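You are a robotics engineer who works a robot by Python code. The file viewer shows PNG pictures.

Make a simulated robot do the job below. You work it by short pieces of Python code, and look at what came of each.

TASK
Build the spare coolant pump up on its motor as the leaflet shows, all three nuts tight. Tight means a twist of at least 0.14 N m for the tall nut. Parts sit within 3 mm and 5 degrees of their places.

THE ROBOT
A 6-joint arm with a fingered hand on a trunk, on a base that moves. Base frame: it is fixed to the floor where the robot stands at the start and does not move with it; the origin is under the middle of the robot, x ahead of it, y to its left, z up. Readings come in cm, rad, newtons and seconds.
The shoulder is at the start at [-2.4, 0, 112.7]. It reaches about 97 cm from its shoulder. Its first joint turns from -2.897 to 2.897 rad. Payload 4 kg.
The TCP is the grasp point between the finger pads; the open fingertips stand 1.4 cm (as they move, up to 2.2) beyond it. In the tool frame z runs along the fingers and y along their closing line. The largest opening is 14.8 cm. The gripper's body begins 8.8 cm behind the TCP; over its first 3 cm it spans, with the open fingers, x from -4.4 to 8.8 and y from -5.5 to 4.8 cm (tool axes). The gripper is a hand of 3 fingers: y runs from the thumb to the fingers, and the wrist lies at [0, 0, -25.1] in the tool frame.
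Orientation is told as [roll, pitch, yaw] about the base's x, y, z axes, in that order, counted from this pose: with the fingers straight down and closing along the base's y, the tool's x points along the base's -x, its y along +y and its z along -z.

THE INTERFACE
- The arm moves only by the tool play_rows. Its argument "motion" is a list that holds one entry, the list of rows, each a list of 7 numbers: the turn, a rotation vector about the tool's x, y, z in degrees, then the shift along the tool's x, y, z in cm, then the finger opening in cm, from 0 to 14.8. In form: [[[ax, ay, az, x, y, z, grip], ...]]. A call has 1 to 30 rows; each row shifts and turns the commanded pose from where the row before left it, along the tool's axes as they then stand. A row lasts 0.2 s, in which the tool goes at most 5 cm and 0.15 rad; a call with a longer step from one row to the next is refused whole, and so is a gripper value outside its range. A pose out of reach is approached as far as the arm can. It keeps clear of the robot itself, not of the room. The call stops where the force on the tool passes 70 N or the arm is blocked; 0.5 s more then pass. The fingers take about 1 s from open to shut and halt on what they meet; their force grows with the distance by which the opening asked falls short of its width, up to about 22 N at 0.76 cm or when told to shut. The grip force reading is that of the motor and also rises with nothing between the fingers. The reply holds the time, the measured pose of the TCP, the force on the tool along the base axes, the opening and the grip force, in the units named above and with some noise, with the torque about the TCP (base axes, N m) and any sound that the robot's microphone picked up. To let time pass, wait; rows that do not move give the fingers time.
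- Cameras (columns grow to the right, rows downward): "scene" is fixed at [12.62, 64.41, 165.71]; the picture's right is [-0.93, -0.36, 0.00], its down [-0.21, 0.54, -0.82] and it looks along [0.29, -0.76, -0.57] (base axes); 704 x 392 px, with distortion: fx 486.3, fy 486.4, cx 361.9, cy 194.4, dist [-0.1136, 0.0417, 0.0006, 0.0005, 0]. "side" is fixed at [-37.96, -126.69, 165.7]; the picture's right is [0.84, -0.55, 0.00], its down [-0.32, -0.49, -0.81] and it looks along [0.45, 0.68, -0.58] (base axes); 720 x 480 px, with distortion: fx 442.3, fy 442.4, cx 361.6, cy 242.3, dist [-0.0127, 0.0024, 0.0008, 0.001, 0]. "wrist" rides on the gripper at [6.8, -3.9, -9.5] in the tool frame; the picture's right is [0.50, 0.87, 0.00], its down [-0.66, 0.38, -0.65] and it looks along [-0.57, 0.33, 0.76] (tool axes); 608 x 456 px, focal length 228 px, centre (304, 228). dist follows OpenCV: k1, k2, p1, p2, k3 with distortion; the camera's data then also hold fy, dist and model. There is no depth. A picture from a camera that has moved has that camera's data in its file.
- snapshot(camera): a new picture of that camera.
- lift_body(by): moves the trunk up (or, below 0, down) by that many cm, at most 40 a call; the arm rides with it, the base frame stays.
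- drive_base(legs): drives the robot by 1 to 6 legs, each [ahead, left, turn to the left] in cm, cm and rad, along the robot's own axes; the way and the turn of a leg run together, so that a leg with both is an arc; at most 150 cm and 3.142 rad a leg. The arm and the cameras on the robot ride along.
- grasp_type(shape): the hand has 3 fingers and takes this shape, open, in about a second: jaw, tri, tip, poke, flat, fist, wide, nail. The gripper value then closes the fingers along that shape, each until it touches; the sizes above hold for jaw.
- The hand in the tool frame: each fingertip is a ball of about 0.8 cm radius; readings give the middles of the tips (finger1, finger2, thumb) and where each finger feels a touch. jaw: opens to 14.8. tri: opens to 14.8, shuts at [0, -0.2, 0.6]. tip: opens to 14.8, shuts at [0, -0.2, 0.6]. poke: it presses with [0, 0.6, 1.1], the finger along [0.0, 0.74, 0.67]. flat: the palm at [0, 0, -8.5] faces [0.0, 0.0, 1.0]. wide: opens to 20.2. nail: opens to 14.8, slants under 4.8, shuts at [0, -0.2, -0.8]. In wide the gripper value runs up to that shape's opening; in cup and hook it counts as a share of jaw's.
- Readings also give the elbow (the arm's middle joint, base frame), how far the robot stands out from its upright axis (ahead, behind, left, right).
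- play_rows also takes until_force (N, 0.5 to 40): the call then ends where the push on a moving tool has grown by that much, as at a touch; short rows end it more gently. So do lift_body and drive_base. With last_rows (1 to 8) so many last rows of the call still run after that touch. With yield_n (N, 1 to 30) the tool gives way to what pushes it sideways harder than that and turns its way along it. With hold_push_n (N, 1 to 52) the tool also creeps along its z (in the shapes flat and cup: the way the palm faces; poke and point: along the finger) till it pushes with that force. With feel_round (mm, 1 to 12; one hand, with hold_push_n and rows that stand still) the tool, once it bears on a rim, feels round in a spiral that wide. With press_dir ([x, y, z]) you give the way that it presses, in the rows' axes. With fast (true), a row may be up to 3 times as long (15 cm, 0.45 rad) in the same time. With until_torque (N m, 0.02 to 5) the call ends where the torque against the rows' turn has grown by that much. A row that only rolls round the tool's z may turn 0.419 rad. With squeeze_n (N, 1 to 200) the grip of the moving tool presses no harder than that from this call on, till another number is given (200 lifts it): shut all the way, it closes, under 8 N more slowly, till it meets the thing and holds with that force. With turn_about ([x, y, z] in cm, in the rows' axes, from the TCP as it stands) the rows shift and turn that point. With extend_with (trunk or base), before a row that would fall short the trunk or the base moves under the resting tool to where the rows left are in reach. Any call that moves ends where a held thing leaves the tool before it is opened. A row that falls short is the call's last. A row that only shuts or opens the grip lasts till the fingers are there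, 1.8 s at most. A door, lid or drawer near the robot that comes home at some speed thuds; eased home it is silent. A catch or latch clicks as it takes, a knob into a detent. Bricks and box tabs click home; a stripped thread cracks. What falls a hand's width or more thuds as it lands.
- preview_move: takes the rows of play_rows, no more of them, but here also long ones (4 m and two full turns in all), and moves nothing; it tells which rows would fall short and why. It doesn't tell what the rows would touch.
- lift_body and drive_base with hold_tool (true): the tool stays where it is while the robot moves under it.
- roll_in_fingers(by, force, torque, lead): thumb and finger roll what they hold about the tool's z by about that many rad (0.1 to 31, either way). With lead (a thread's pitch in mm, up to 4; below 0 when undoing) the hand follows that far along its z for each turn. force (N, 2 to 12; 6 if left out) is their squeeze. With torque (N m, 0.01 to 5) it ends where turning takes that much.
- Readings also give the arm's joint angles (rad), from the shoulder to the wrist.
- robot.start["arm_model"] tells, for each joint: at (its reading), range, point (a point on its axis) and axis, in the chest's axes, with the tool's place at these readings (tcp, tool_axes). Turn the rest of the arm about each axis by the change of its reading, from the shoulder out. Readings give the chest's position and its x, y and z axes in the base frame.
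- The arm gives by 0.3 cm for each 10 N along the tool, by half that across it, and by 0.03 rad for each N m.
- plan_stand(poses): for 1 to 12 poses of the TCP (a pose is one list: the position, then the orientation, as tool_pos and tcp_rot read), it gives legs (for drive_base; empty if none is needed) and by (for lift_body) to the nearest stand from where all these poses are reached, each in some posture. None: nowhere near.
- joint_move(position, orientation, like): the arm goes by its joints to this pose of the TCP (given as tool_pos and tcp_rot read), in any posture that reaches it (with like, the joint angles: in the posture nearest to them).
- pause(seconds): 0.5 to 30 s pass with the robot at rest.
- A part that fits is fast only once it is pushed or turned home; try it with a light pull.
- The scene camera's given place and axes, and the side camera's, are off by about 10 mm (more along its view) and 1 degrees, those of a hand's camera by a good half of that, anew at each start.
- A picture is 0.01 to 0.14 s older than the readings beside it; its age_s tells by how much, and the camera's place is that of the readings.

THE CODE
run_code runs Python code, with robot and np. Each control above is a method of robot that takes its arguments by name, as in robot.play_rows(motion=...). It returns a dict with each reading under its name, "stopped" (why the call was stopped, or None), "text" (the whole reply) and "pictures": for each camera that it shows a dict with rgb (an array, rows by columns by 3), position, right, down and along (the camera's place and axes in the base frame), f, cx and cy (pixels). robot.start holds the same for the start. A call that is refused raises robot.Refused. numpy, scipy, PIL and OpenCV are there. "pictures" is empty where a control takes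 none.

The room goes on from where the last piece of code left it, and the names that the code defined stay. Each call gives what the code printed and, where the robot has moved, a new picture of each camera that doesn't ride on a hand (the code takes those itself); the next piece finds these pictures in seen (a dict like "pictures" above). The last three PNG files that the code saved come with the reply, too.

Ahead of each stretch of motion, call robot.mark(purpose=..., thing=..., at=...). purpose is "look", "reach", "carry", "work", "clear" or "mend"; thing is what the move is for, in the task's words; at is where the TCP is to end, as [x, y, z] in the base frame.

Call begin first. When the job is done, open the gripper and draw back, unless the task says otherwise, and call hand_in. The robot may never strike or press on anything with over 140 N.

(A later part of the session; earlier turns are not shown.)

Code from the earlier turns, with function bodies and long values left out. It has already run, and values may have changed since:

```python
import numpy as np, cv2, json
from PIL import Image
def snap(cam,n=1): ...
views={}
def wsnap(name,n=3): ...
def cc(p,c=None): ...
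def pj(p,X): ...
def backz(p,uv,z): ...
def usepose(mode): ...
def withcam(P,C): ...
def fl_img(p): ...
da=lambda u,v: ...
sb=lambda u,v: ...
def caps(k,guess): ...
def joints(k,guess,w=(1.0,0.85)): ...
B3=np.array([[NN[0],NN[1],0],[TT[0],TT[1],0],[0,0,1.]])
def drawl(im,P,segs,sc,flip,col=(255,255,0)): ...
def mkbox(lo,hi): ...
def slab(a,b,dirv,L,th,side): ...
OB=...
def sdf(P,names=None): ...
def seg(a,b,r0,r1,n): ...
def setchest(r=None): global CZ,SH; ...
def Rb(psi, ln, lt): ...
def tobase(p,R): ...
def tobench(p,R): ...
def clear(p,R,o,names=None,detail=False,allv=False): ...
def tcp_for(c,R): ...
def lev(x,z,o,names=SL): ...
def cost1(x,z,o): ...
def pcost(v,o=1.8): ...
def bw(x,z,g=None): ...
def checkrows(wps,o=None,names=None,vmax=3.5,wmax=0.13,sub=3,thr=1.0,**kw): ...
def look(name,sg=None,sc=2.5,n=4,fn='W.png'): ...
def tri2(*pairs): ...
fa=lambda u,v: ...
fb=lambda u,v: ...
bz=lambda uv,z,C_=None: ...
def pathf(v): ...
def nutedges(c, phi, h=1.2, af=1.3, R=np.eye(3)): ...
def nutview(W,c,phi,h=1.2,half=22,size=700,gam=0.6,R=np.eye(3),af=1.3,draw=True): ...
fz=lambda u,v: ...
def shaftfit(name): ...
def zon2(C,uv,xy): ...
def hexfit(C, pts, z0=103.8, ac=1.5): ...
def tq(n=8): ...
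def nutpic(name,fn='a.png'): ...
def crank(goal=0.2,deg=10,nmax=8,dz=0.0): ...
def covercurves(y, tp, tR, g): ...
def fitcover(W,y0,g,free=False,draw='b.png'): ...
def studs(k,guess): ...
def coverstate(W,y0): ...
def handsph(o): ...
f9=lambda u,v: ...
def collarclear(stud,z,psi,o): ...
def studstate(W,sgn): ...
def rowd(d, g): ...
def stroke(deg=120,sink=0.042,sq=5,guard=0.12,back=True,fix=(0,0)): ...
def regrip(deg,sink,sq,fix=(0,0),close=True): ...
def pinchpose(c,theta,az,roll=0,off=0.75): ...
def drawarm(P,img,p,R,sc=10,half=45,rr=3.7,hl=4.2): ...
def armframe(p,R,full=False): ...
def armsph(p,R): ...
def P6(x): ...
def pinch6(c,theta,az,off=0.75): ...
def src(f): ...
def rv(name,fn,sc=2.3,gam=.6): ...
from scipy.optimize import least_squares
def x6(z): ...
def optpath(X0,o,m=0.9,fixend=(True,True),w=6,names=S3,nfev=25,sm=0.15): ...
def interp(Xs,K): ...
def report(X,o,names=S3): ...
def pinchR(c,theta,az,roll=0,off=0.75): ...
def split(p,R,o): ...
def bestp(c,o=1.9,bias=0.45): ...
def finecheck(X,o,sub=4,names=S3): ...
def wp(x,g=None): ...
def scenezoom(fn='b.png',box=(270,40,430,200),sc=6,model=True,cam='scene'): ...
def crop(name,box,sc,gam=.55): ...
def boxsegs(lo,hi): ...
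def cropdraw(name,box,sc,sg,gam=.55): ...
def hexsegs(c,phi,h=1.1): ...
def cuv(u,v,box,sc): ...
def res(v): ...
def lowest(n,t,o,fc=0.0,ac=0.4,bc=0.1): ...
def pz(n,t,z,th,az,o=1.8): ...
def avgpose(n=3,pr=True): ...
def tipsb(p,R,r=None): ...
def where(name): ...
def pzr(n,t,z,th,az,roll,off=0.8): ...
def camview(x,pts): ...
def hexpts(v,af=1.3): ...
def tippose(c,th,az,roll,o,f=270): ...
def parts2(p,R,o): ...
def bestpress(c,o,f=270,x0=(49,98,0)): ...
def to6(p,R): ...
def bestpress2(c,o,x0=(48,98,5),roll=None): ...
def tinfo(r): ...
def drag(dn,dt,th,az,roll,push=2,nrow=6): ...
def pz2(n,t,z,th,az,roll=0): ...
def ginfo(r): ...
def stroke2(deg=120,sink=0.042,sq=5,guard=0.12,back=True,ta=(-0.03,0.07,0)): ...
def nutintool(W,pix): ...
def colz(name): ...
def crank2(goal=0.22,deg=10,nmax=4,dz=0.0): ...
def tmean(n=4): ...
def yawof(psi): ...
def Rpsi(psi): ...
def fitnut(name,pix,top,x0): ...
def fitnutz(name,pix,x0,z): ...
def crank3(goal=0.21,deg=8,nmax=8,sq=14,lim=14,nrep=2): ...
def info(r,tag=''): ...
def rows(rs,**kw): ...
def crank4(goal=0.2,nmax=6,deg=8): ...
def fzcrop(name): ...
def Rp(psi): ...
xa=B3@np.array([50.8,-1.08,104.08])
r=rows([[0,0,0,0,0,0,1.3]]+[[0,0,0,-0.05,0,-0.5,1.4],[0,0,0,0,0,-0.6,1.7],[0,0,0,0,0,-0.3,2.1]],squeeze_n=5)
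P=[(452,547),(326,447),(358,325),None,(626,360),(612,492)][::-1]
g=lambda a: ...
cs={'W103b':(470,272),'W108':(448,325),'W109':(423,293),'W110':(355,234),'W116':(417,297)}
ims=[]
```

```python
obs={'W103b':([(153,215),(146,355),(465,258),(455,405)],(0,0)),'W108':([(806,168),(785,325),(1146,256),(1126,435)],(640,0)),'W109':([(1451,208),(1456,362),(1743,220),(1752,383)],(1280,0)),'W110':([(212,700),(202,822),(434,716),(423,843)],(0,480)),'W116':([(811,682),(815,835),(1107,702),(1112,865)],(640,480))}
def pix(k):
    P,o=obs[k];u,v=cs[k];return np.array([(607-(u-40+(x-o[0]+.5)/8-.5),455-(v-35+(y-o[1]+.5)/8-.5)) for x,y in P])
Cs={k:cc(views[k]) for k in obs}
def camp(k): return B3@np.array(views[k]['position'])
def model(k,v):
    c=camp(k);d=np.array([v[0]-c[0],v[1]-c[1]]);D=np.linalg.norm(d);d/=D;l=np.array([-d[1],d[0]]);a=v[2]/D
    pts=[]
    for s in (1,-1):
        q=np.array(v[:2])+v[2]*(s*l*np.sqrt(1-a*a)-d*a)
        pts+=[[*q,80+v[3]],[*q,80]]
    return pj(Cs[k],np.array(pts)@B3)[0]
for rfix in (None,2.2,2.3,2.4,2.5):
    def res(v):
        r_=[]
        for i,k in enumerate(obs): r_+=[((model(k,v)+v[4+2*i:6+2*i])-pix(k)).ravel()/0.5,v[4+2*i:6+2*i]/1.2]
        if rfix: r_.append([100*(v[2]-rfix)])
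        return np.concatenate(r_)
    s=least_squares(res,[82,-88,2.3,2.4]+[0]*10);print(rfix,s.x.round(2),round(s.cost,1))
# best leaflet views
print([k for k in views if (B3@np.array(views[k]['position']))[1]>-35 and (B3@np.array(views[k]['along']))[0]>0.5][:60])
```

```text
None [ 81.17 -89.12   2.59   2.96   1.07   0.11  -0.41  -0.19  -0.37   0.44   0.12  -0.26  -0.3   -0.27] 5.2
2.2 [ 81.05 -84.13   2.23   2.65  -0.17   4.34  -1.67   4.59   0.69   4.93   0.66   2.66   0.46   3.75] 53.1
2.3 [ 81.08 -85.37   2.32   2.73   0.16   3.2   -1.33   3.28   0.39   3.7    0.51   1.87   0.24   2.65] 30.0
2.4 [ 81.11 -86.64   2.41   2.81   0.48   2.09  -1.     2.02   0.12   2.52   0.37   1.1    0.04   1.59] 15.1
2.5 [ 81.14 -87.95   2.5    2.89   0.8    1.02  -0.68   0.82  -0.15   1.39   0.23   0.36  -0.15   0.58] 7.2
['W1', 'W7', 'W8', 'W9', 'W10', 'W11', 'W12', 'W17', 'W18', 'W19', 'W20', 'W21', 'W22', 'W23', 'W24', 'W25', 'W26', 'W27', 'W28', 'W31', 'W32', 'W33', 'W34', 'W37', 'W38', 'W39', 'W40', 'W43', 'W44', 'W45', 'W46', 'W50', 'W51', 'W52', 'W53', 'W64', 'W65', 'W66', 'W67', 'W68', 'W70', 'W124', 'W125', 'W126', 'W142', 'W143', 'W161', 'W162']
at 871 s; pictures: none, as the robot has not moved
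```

```python
c_,A_,h_=OB['leaf'];c_=np.array(c_);A_=np.array(A_);print(A_)
def rect(k,res=40,u=(-21,21),v=(-15,15)):
    W=views[k];C=cc(W)
    uu,vv=np.meshgrid(np.arange(u[1],u[0],-1/res),np.arange(v[1],v[0],-1/res))
    X=c_+vv.reshape(-1,1)*ax0+uu.reshape(-1,1)*ax1
    uv=pj(C,X@B3)[0].astype(np.float32).reshape(*uu.shape,2)
    return cv2.remap(np.array(W['rgb']).astype(np.uint8),uv[...,0],uv[...,1],cv2.INTER_CUBIC)
ax0,ax1=(A_[0],A_[1]) if abs(A_[0][2])>0.8 else (A_[:,0],A_[:,1])
print(ax0,ax1)
# rank views by the size of the last cell
sc=[]
for k,W in views.items():
    C=cc(W);q=c_-ax1*15-ax0*10
    X=np.array([q,q+ax0,q+ax1])@B3
    if (X[0]-np.array(W['position']))@np.array(W['along'])<2: continue
    uv=pj(C,X)[0]
    if 20<uv[0,0]<590 and 20<uv[0,1]<440:
        J=np.array([uv[1]-uv[0],uv[2]-uv[0]]);sc.append((np.linalg.svd(J)[1][1].round(1),k))
sc.sort(reverse=True);print(sc[:14])
Image.fromarray(np.vstack([np.hstack([rect(k,20) for _,k in sc[i:i+2]]) for i in (0,2,4)])).save('a.png')
```

```text
[[ 0.49 -0.18  0.85]
 [ 0.09  0.98  0.15]
 [ 0.86 -0.   -0.5 ]]
[ 0.49 -0.18  0.85] [0.09 0.98 0.15]
[(np.float64(17.4), 'W125'), (np.float64(17.3), 'W126'), (np.float64(17.0), 'W124'), (np.float64(16.0), 'W123'), (np.float64(15.7), 'W122'), (np.float64(10.9), 'W79'), (np.float64(8.3), 'W36'), (np.float64(8.1), 'W23'), (np.float64(7.4), 'W22'), (np.float64(7.2), 'W35'), (np.float64(7.2), 'W24'), (np.float64(6.6), 'W52'), (np.float64(6.2), 'W11'), (np.float64(6.2), 'W10')]
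at 871 s; pictures: a.png
```

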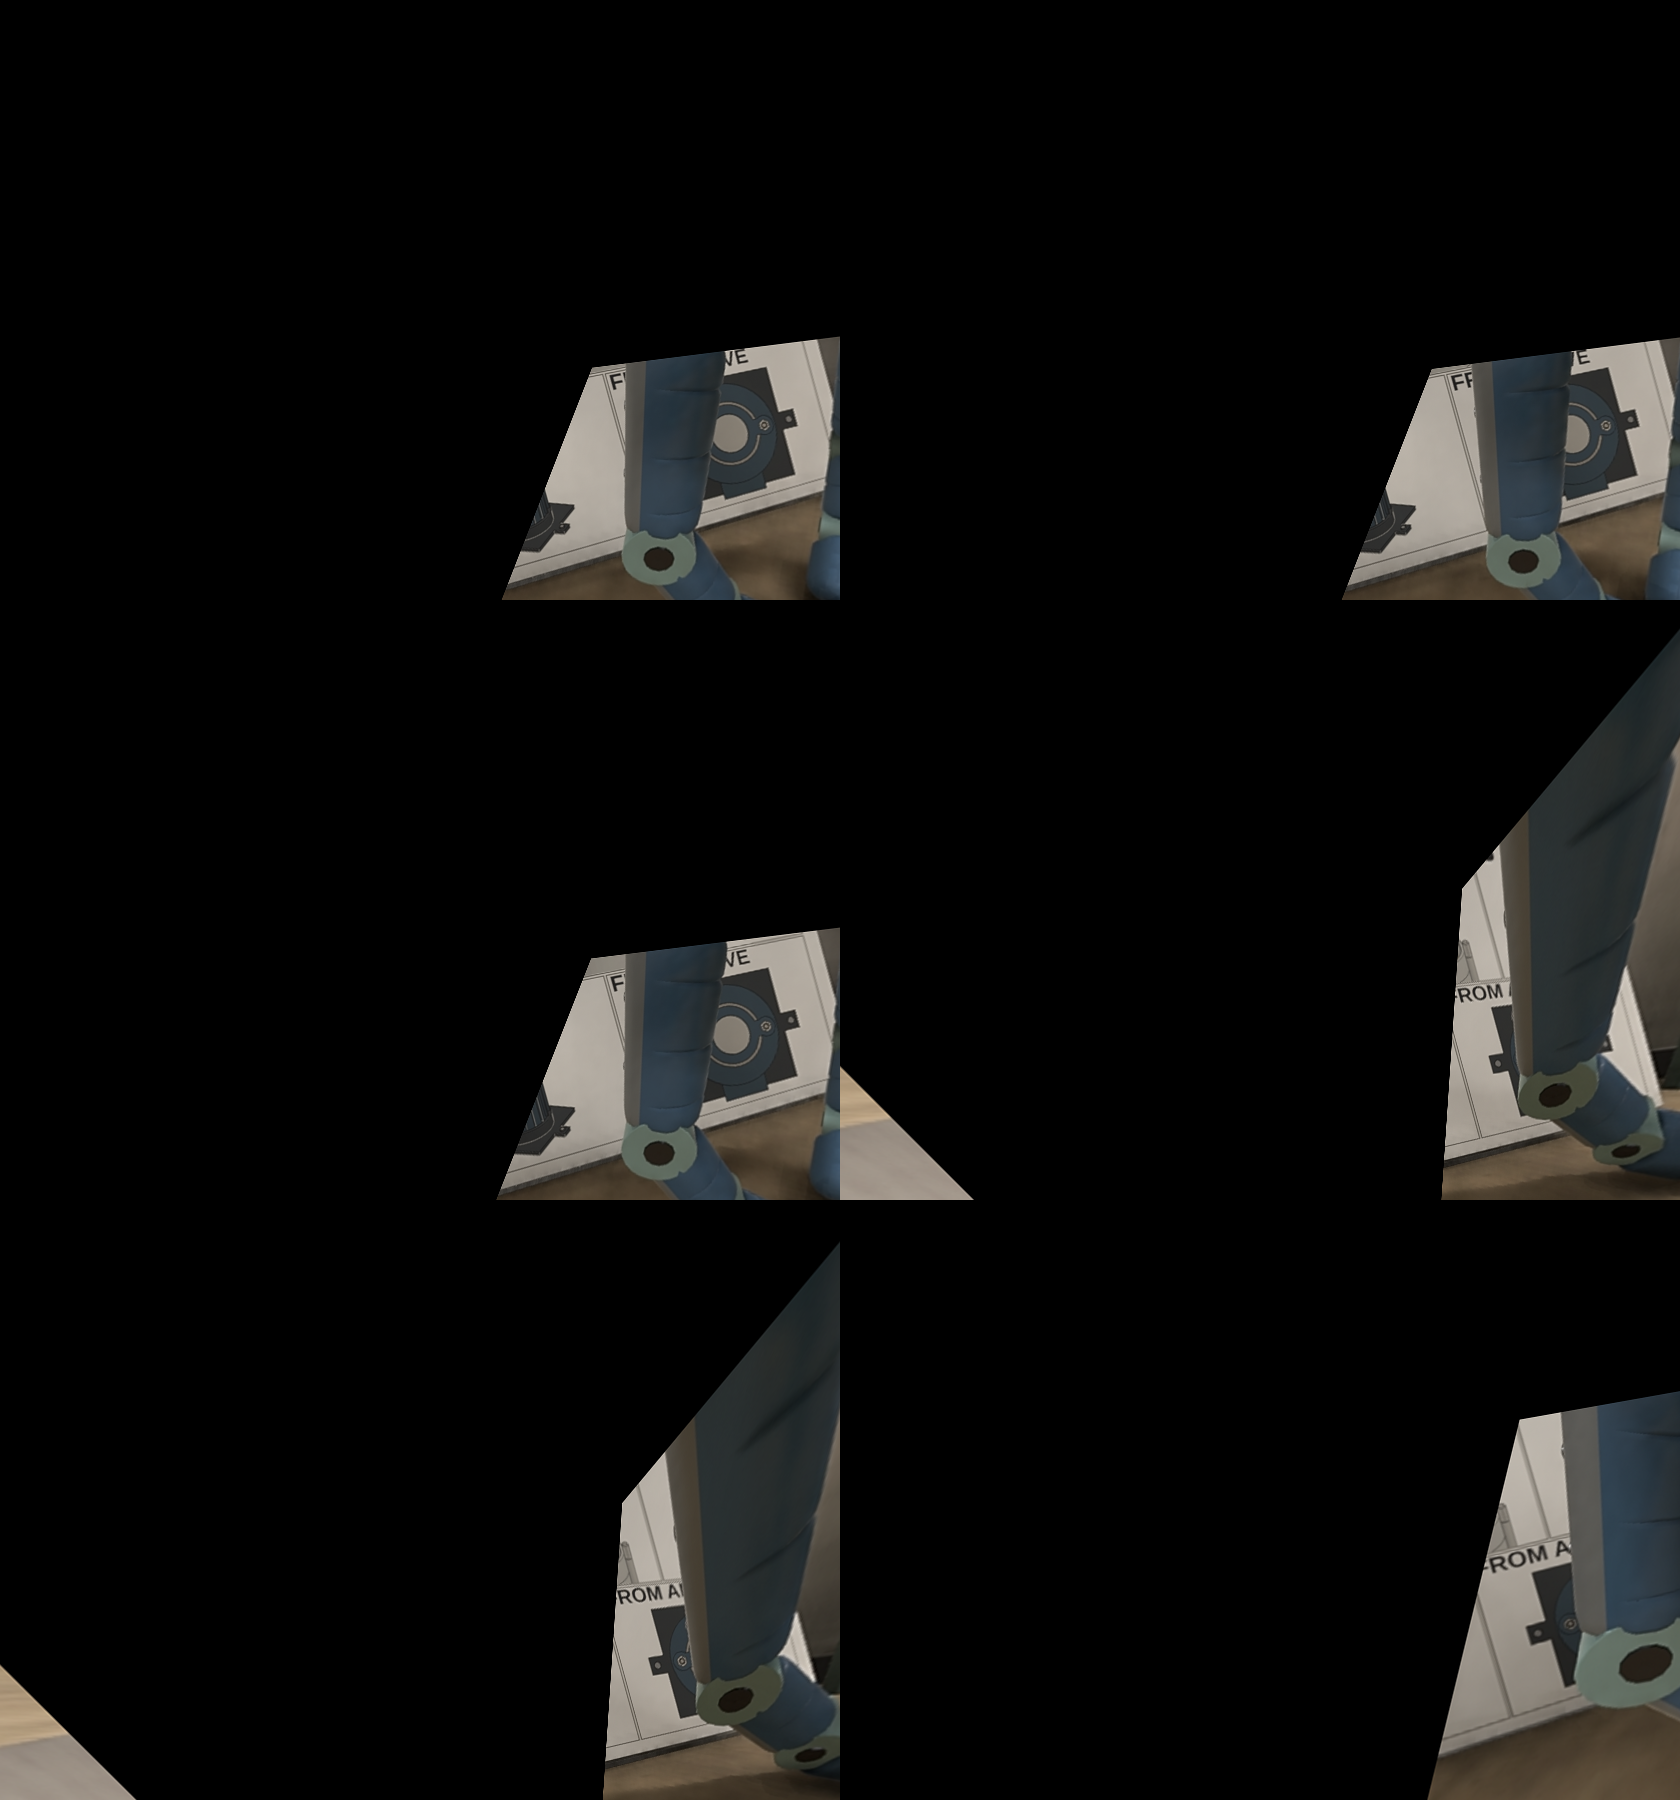

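```python
ax0,ax1=A_[:,0],A_[:,1]
sc=[]
for k,W in views.items():
    C=cc(W);q=c_+ax1*5-ax0*10
    X=np.array([q,q+ax0,q+ax1])@B3
    if (X[0]-np.array(W['position']))@np.array(W['along'])<2: continue
    uv=pj(C,X)[0]
    if 20<uv[0,0]<590 and 20<uv[0,1]<440:
        J=np.array([uv[1]-uv[0],uv[2]-uv[0]]);sc.append((float(np.linalg.svd(J)[1][1].round(1)),k))
sc.sort(reverse=True);print(sc[:24])
Image.fromarray(np.vstack([np.hstack([rect(k,15) for _,k in sc[i:i+3]]) for i in (0,3,6,9)])).save('a.png')
```

```text
[(10.7, 'W23'), (9.5, 'W22'), (9.1, 'W24'), (8.9, 'W159'), (8.3, 'W160'), (7.9, 'W161'), (7.5, 'W162'), (6.7, 'W74'), (6.6, 'W11'), (6.6, 'W10'), (6.5, 'W98'), (6.5, 'W1'), (6.4, 'W20'), (6.4, 'W153'), (6.3, 'W52'), (6.3, 'W19'), (6.1, 'W18'), (6.0, 'W33'), (6.0, 'W27'), (6.0, 'W152'), (6.0, 'W151'), (6.0, 'W150'), (5.9, 'W32'), (5.8, 'W142')]
at 871 s; pictures: a.png
```

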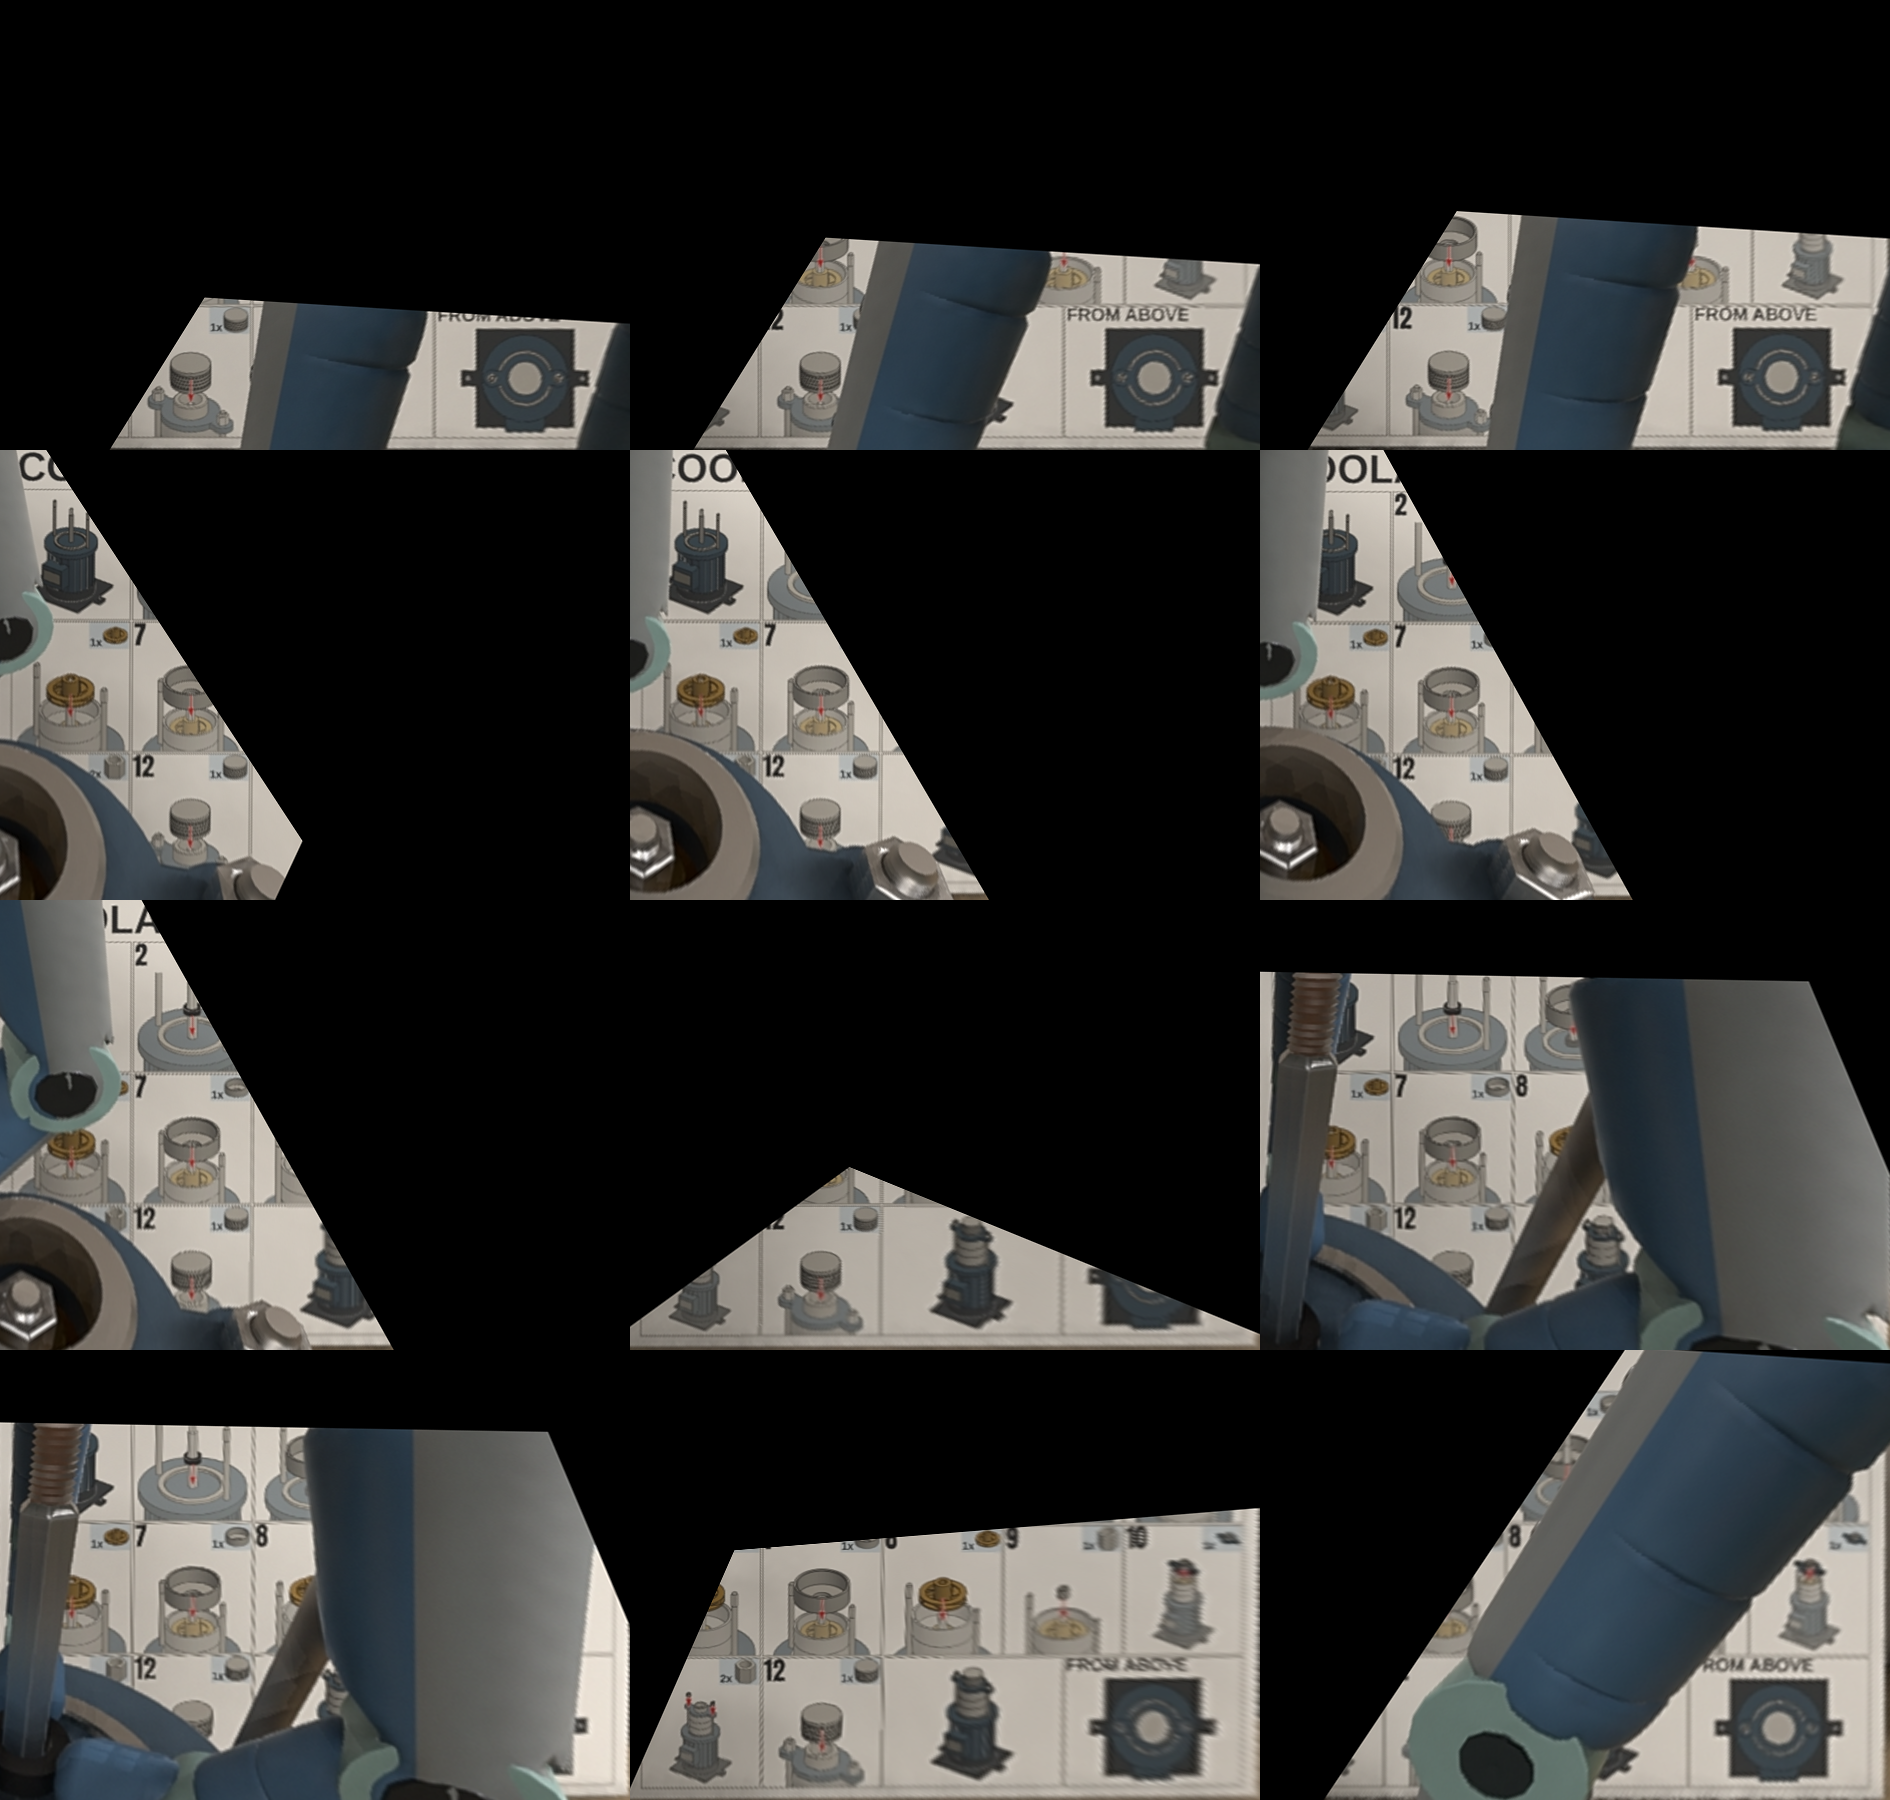

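```python
def obsegs(k):
    c,A,h=OB[k];return [(c+A@a,c+A@b) for a,b in boxsegs(-np.array(h),np.array(h))]
sg=sum([obsegs(k) for k in ('plate','sign','board','door')],[])
S=snap('side',6);print({k:(v if k!='rgb' else v.shape) for k,v in S.items()})
def pjd(p,X):
    Rc=np.array([p['right'],p['down'],p['along']]);Xc=(np.atleast_2d(X)-p['position'])@Rc.T
    K=np.array([[p['f'],0,p['cx']],[0,p.get('fy',p['f']),p['cy']],[0,0,1]])
    return cv2.projectPoints(Xc,np.zeros(3),np.zeros(3),K,np.array(p['dist'],float))[0][:,0]
def fixdraw(S,box,sc,sg):
    im=np.array(Image.fromarray(S['rgb']).crop(box).resize(((box[2]-box[0])*sc,(box[3]-box[1])*sc),Image.LANCZOS));im=(255*(im/255.)**.75).astype(np.uint8)
    for a,b in sg:
        uv=(pjd(S,np.linspace(a,b,41)@B3)-box[:2])*sc
        for i in range(0,40,2):
            if np.abs(uv[i]).max()<5000: cv2.line(im,tuple(int(x*8) for x in uv[i]),tuple(int(x*8) for x in uv[i+1]),(255,255,0),1,cv2.LINE_AA,3)
    return im
Image.fromarray(fixdraw(S,(490,80,720,420),4,sg)).save('a.png')
S2=snap('scene',6);Image.fromarray(fixdraw(S2,(310,0,600,200),5,sg)).save('b.png')
Image.fromarray(np.hstack([cropdraw(k,(380,0,608,340),3,sg,.7) for k in ('W108','W116')]+[cropdraw('W110',(280,0,508,340),3,sg,.7)])).save('c.png')
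```

```text
{'position': array([ -37.96, -126.69,  165.7 ]), 'right': array([ 0.84, -0.55,  0.  ]), 'down': array([-0.32, -0.49, -0.81]), 'along': array([ 0.45,  0.68, -0.58]), 'f': 442.3, 'cx': 361.6, 'cy': 242.3, 'fy': 442.4, 'dist': array([-0.01,  0.  ,  0.  ,  0.  ,  0.  ]), 'model': 'radial', 'age_s': 0.04, 'rgb': (480, 720, 3)}
at 871 s; pictures: a.png, b.png
```

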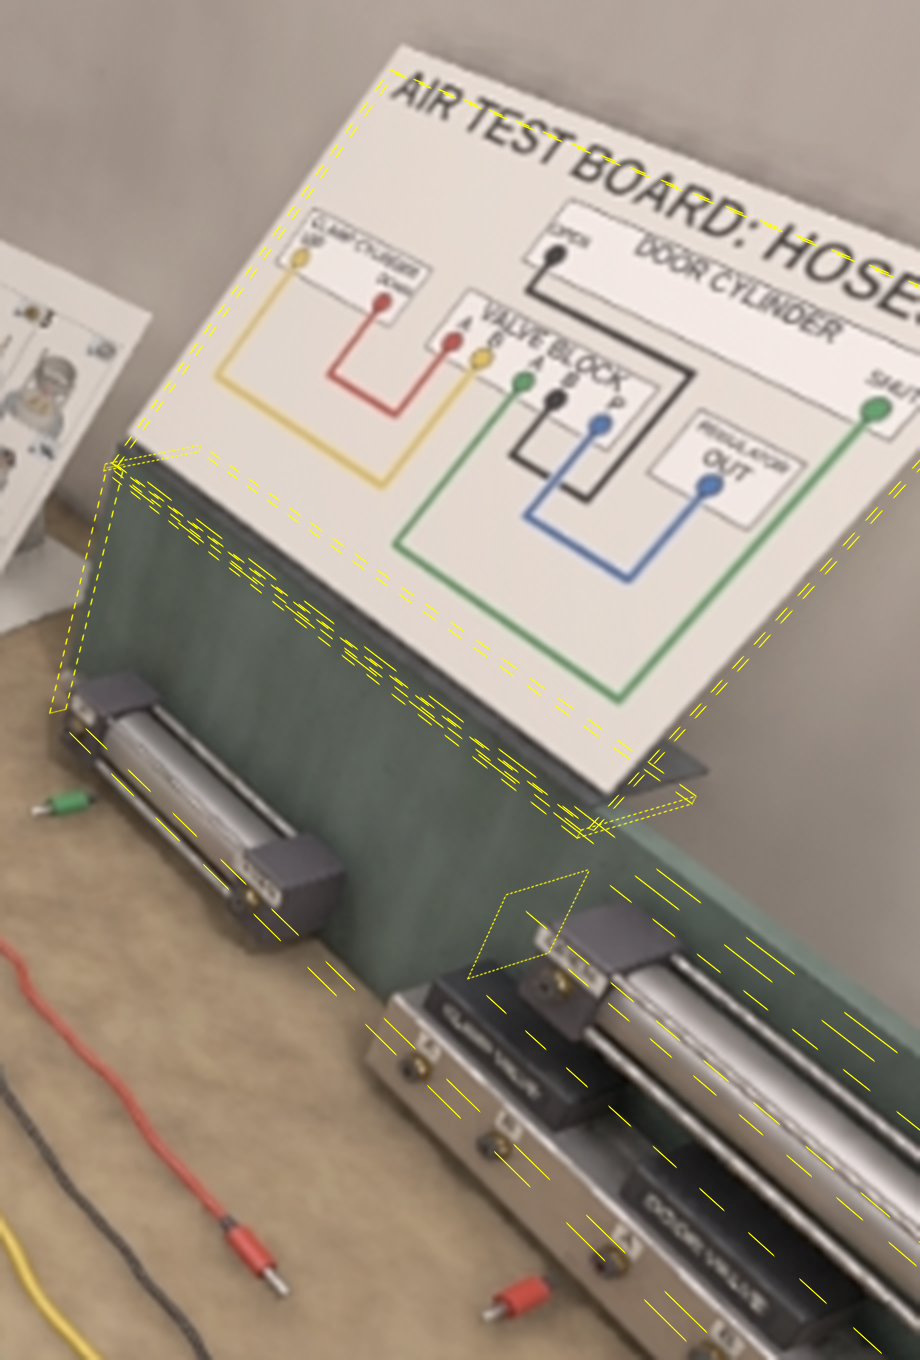

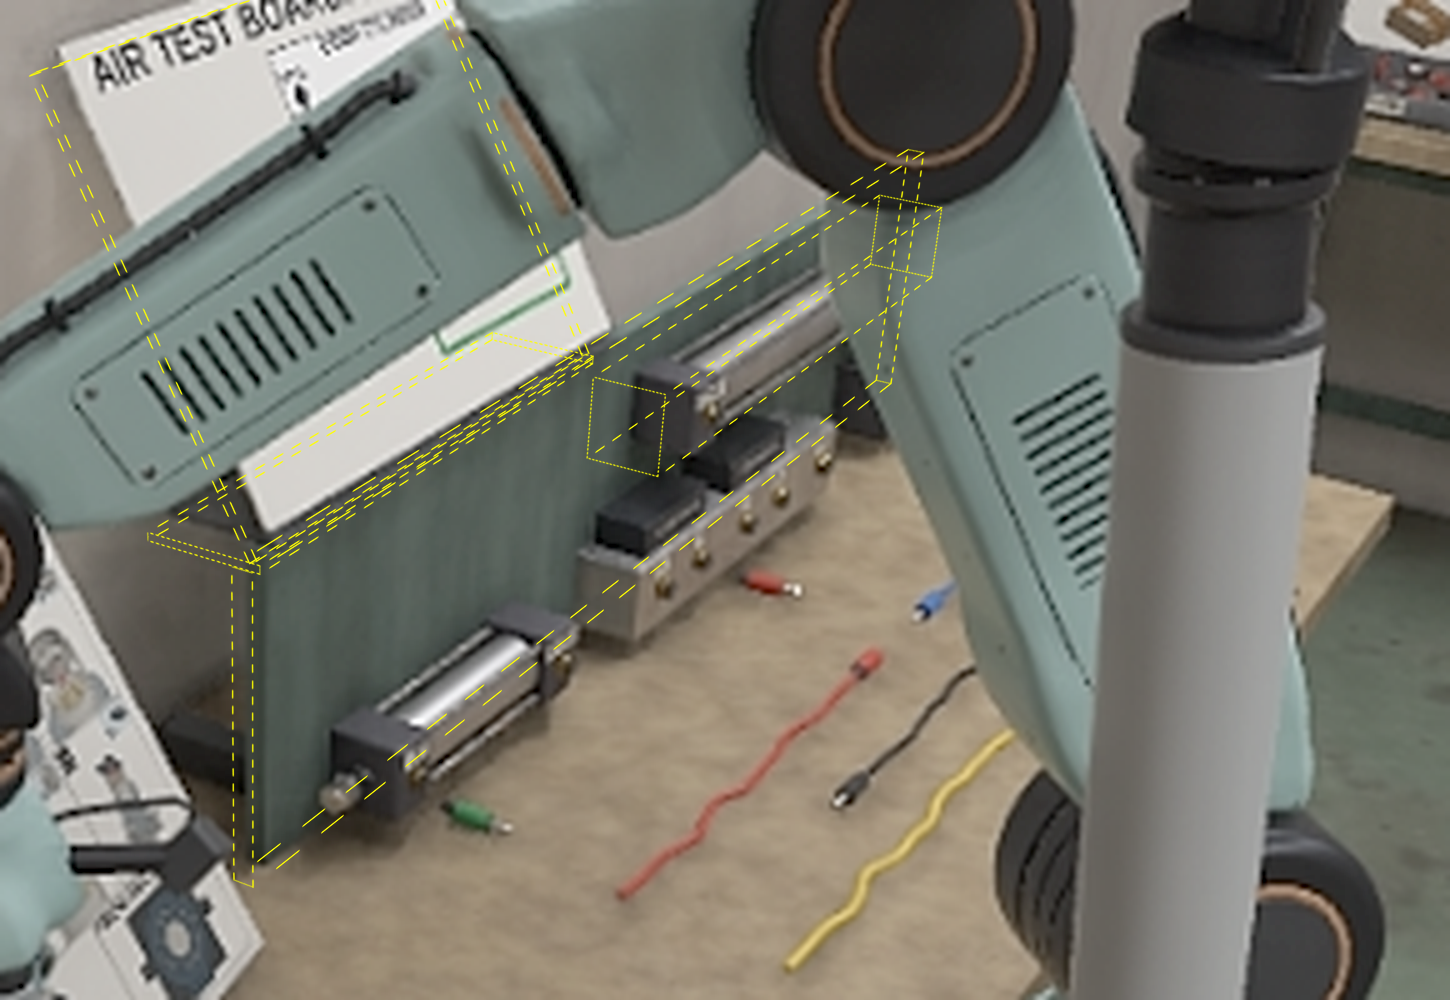

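```python
P0=robot.start['pictures']
def bp(p,u,v,z):
    K=np.array([[p['f'],0,p['cx']],[0,p.get('fy',p['f']),p['cy']],[0,0,1]])
    x=cv2.undistortPoints(np.array([[[u,v]]],float),K,np.array(p['dist'],float))[0,0]
    d=np.array([p['right'],p['down'],p['along']]).T@[x[0],x[1],1];s=(z-p['position'][2])/d[2];return B3@(p['position']+s*d)
def circsegs(n,t,r,z):
    a=np.radians(np.arange(0,361,15));Q=np.c_[n+r*np.cos(a),t+r*np.sin(a),np.full(len(a),z)];return list(zip(Q[:-1],Q[1:]))
sg2=circsegs(15.6,-21,28,0)+circsegs(2,-31,28,0)+circsegs(2,-57,28,0)+circsegs(15.6,-94,28,0)
Image.fromarray(fixdraw(S,(0,0,720,480),2,sg2)).save('a.png')
Image.fromarray(fixdraw(P0['scene'],(0,0,704,392),2,sg2)).save('b.png')
print([bp(S,u,v,80).round(1) for u,v in [(345,225),(394,322),(430,398),(468,478)]])
```

```text
[array([31.3, -7.5, 80. ]), array([ 28.9, -56.5,  80. ]), array([ 27.3, -80.7,  80. ]), array([ 26. , -99.1,  80. ])]
at 871 s; pictures: a.png, b.png
```

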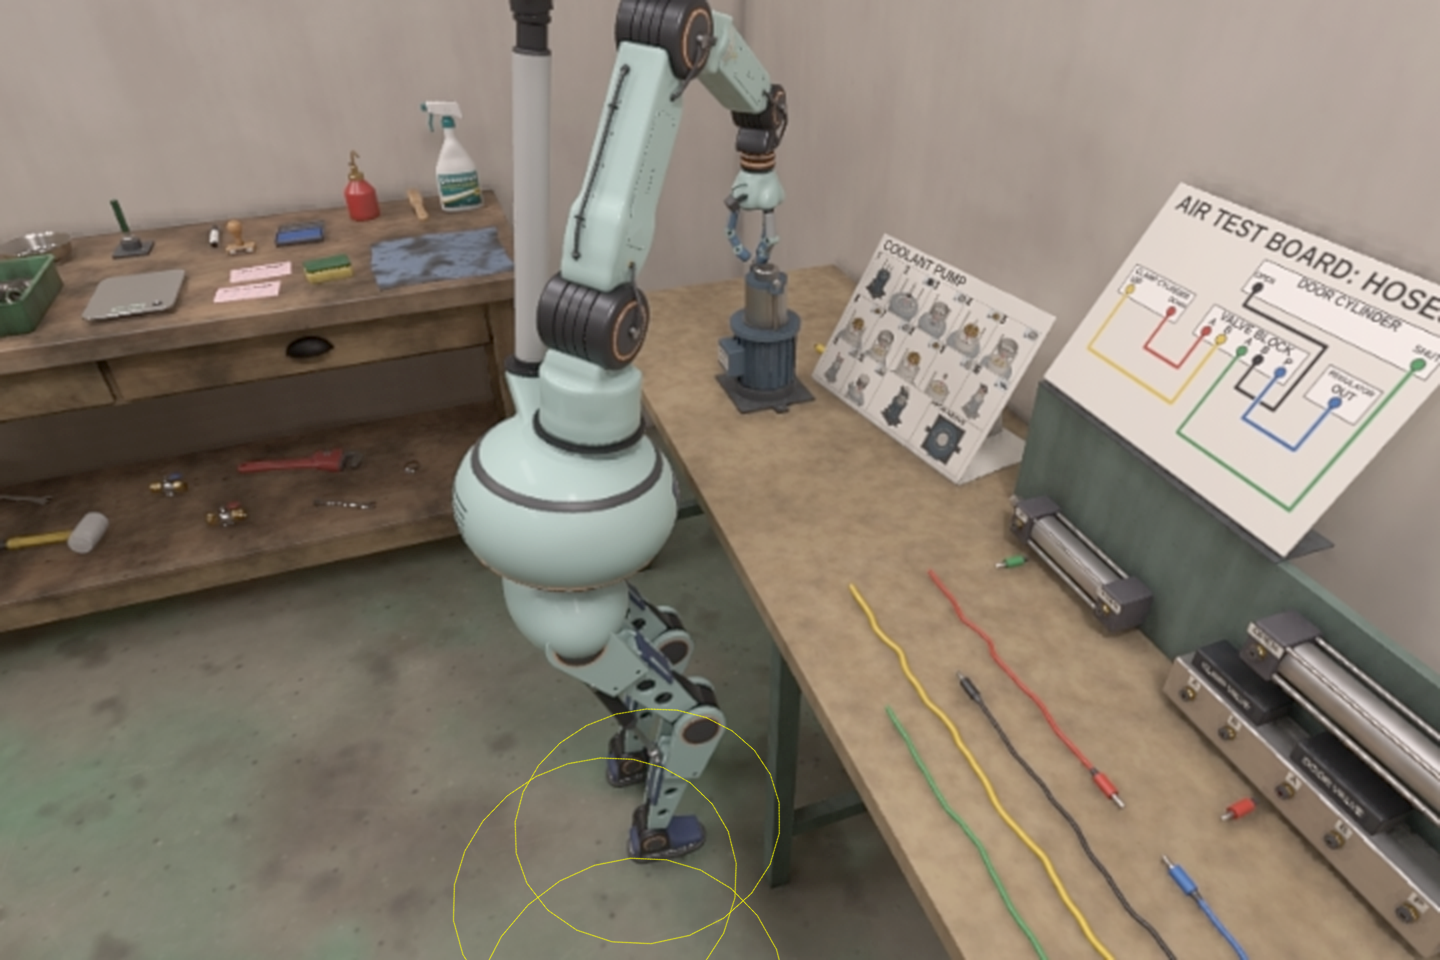

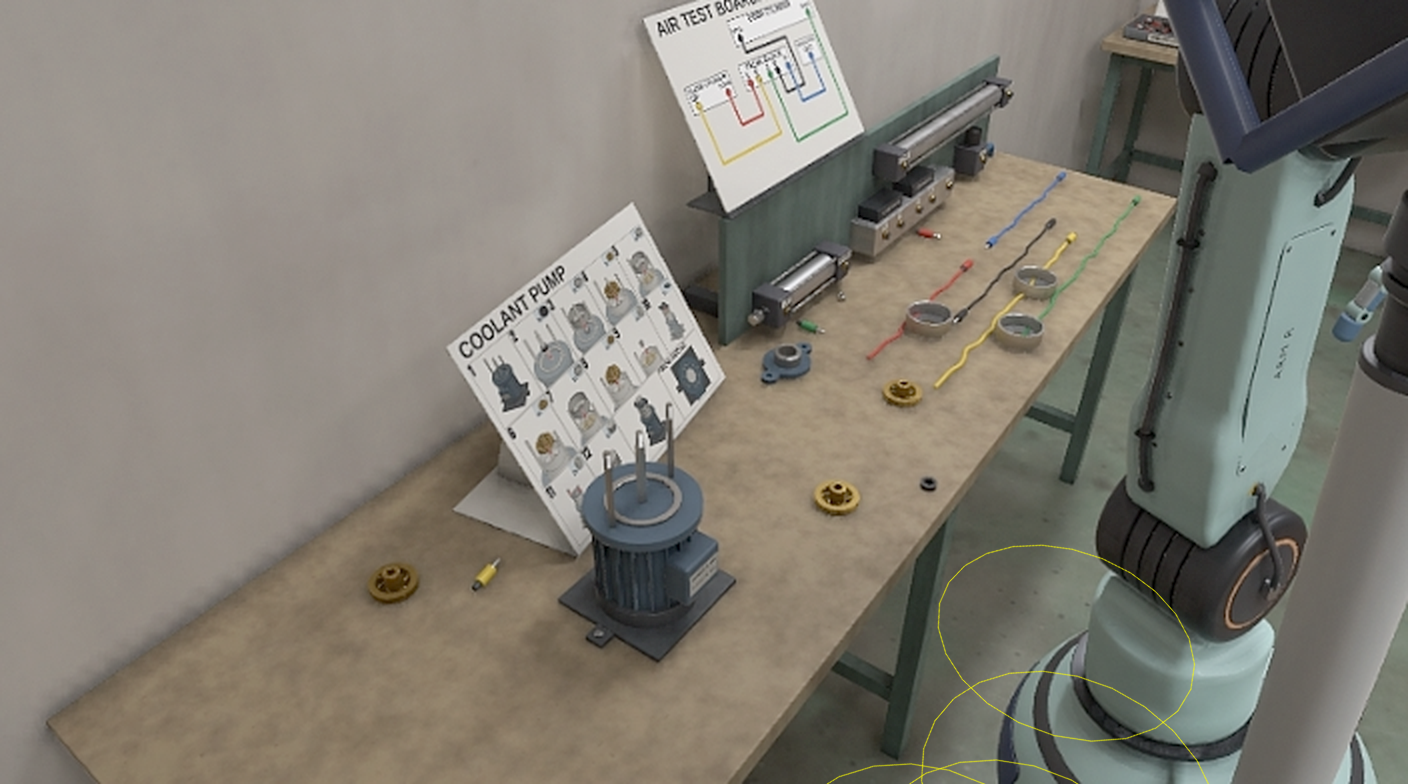

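```python
sg3=[((88.9,-50,80),(88.9,-150,80)),((73.8,-50,80),(73.8,-150,80)),((73.8,-50,102.3),(73.8,-150,102.3)),((80.2,-84.9,102.25),(73.8,-84.9,102.25)),((80.2,-84.9,102.25),(80.2,-50,102.25))]+[((88.9,t,80),(73.8,t,80)) for t in (-70,-88,-110)]
sg3=[(np.array(a),np.array(b)) for a,b in sg3]
Image.fromarray(cropdraw('W116',(240,60,608,400),4,sg3,.8)).save('a.png')
Image.fromarray(cropdraw('W108',(240,120,608,456),4,sg3,.8)).save('b.png')
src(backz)
```

```text
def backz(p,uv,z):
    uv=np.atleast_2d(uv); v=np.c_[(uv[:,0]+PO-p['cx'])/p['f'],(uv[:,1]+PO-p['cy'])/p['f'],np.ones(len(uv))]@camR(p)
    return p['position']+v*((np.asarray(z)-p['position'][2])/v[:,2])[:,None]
at 871 s; pictures: a.png, b.png
```

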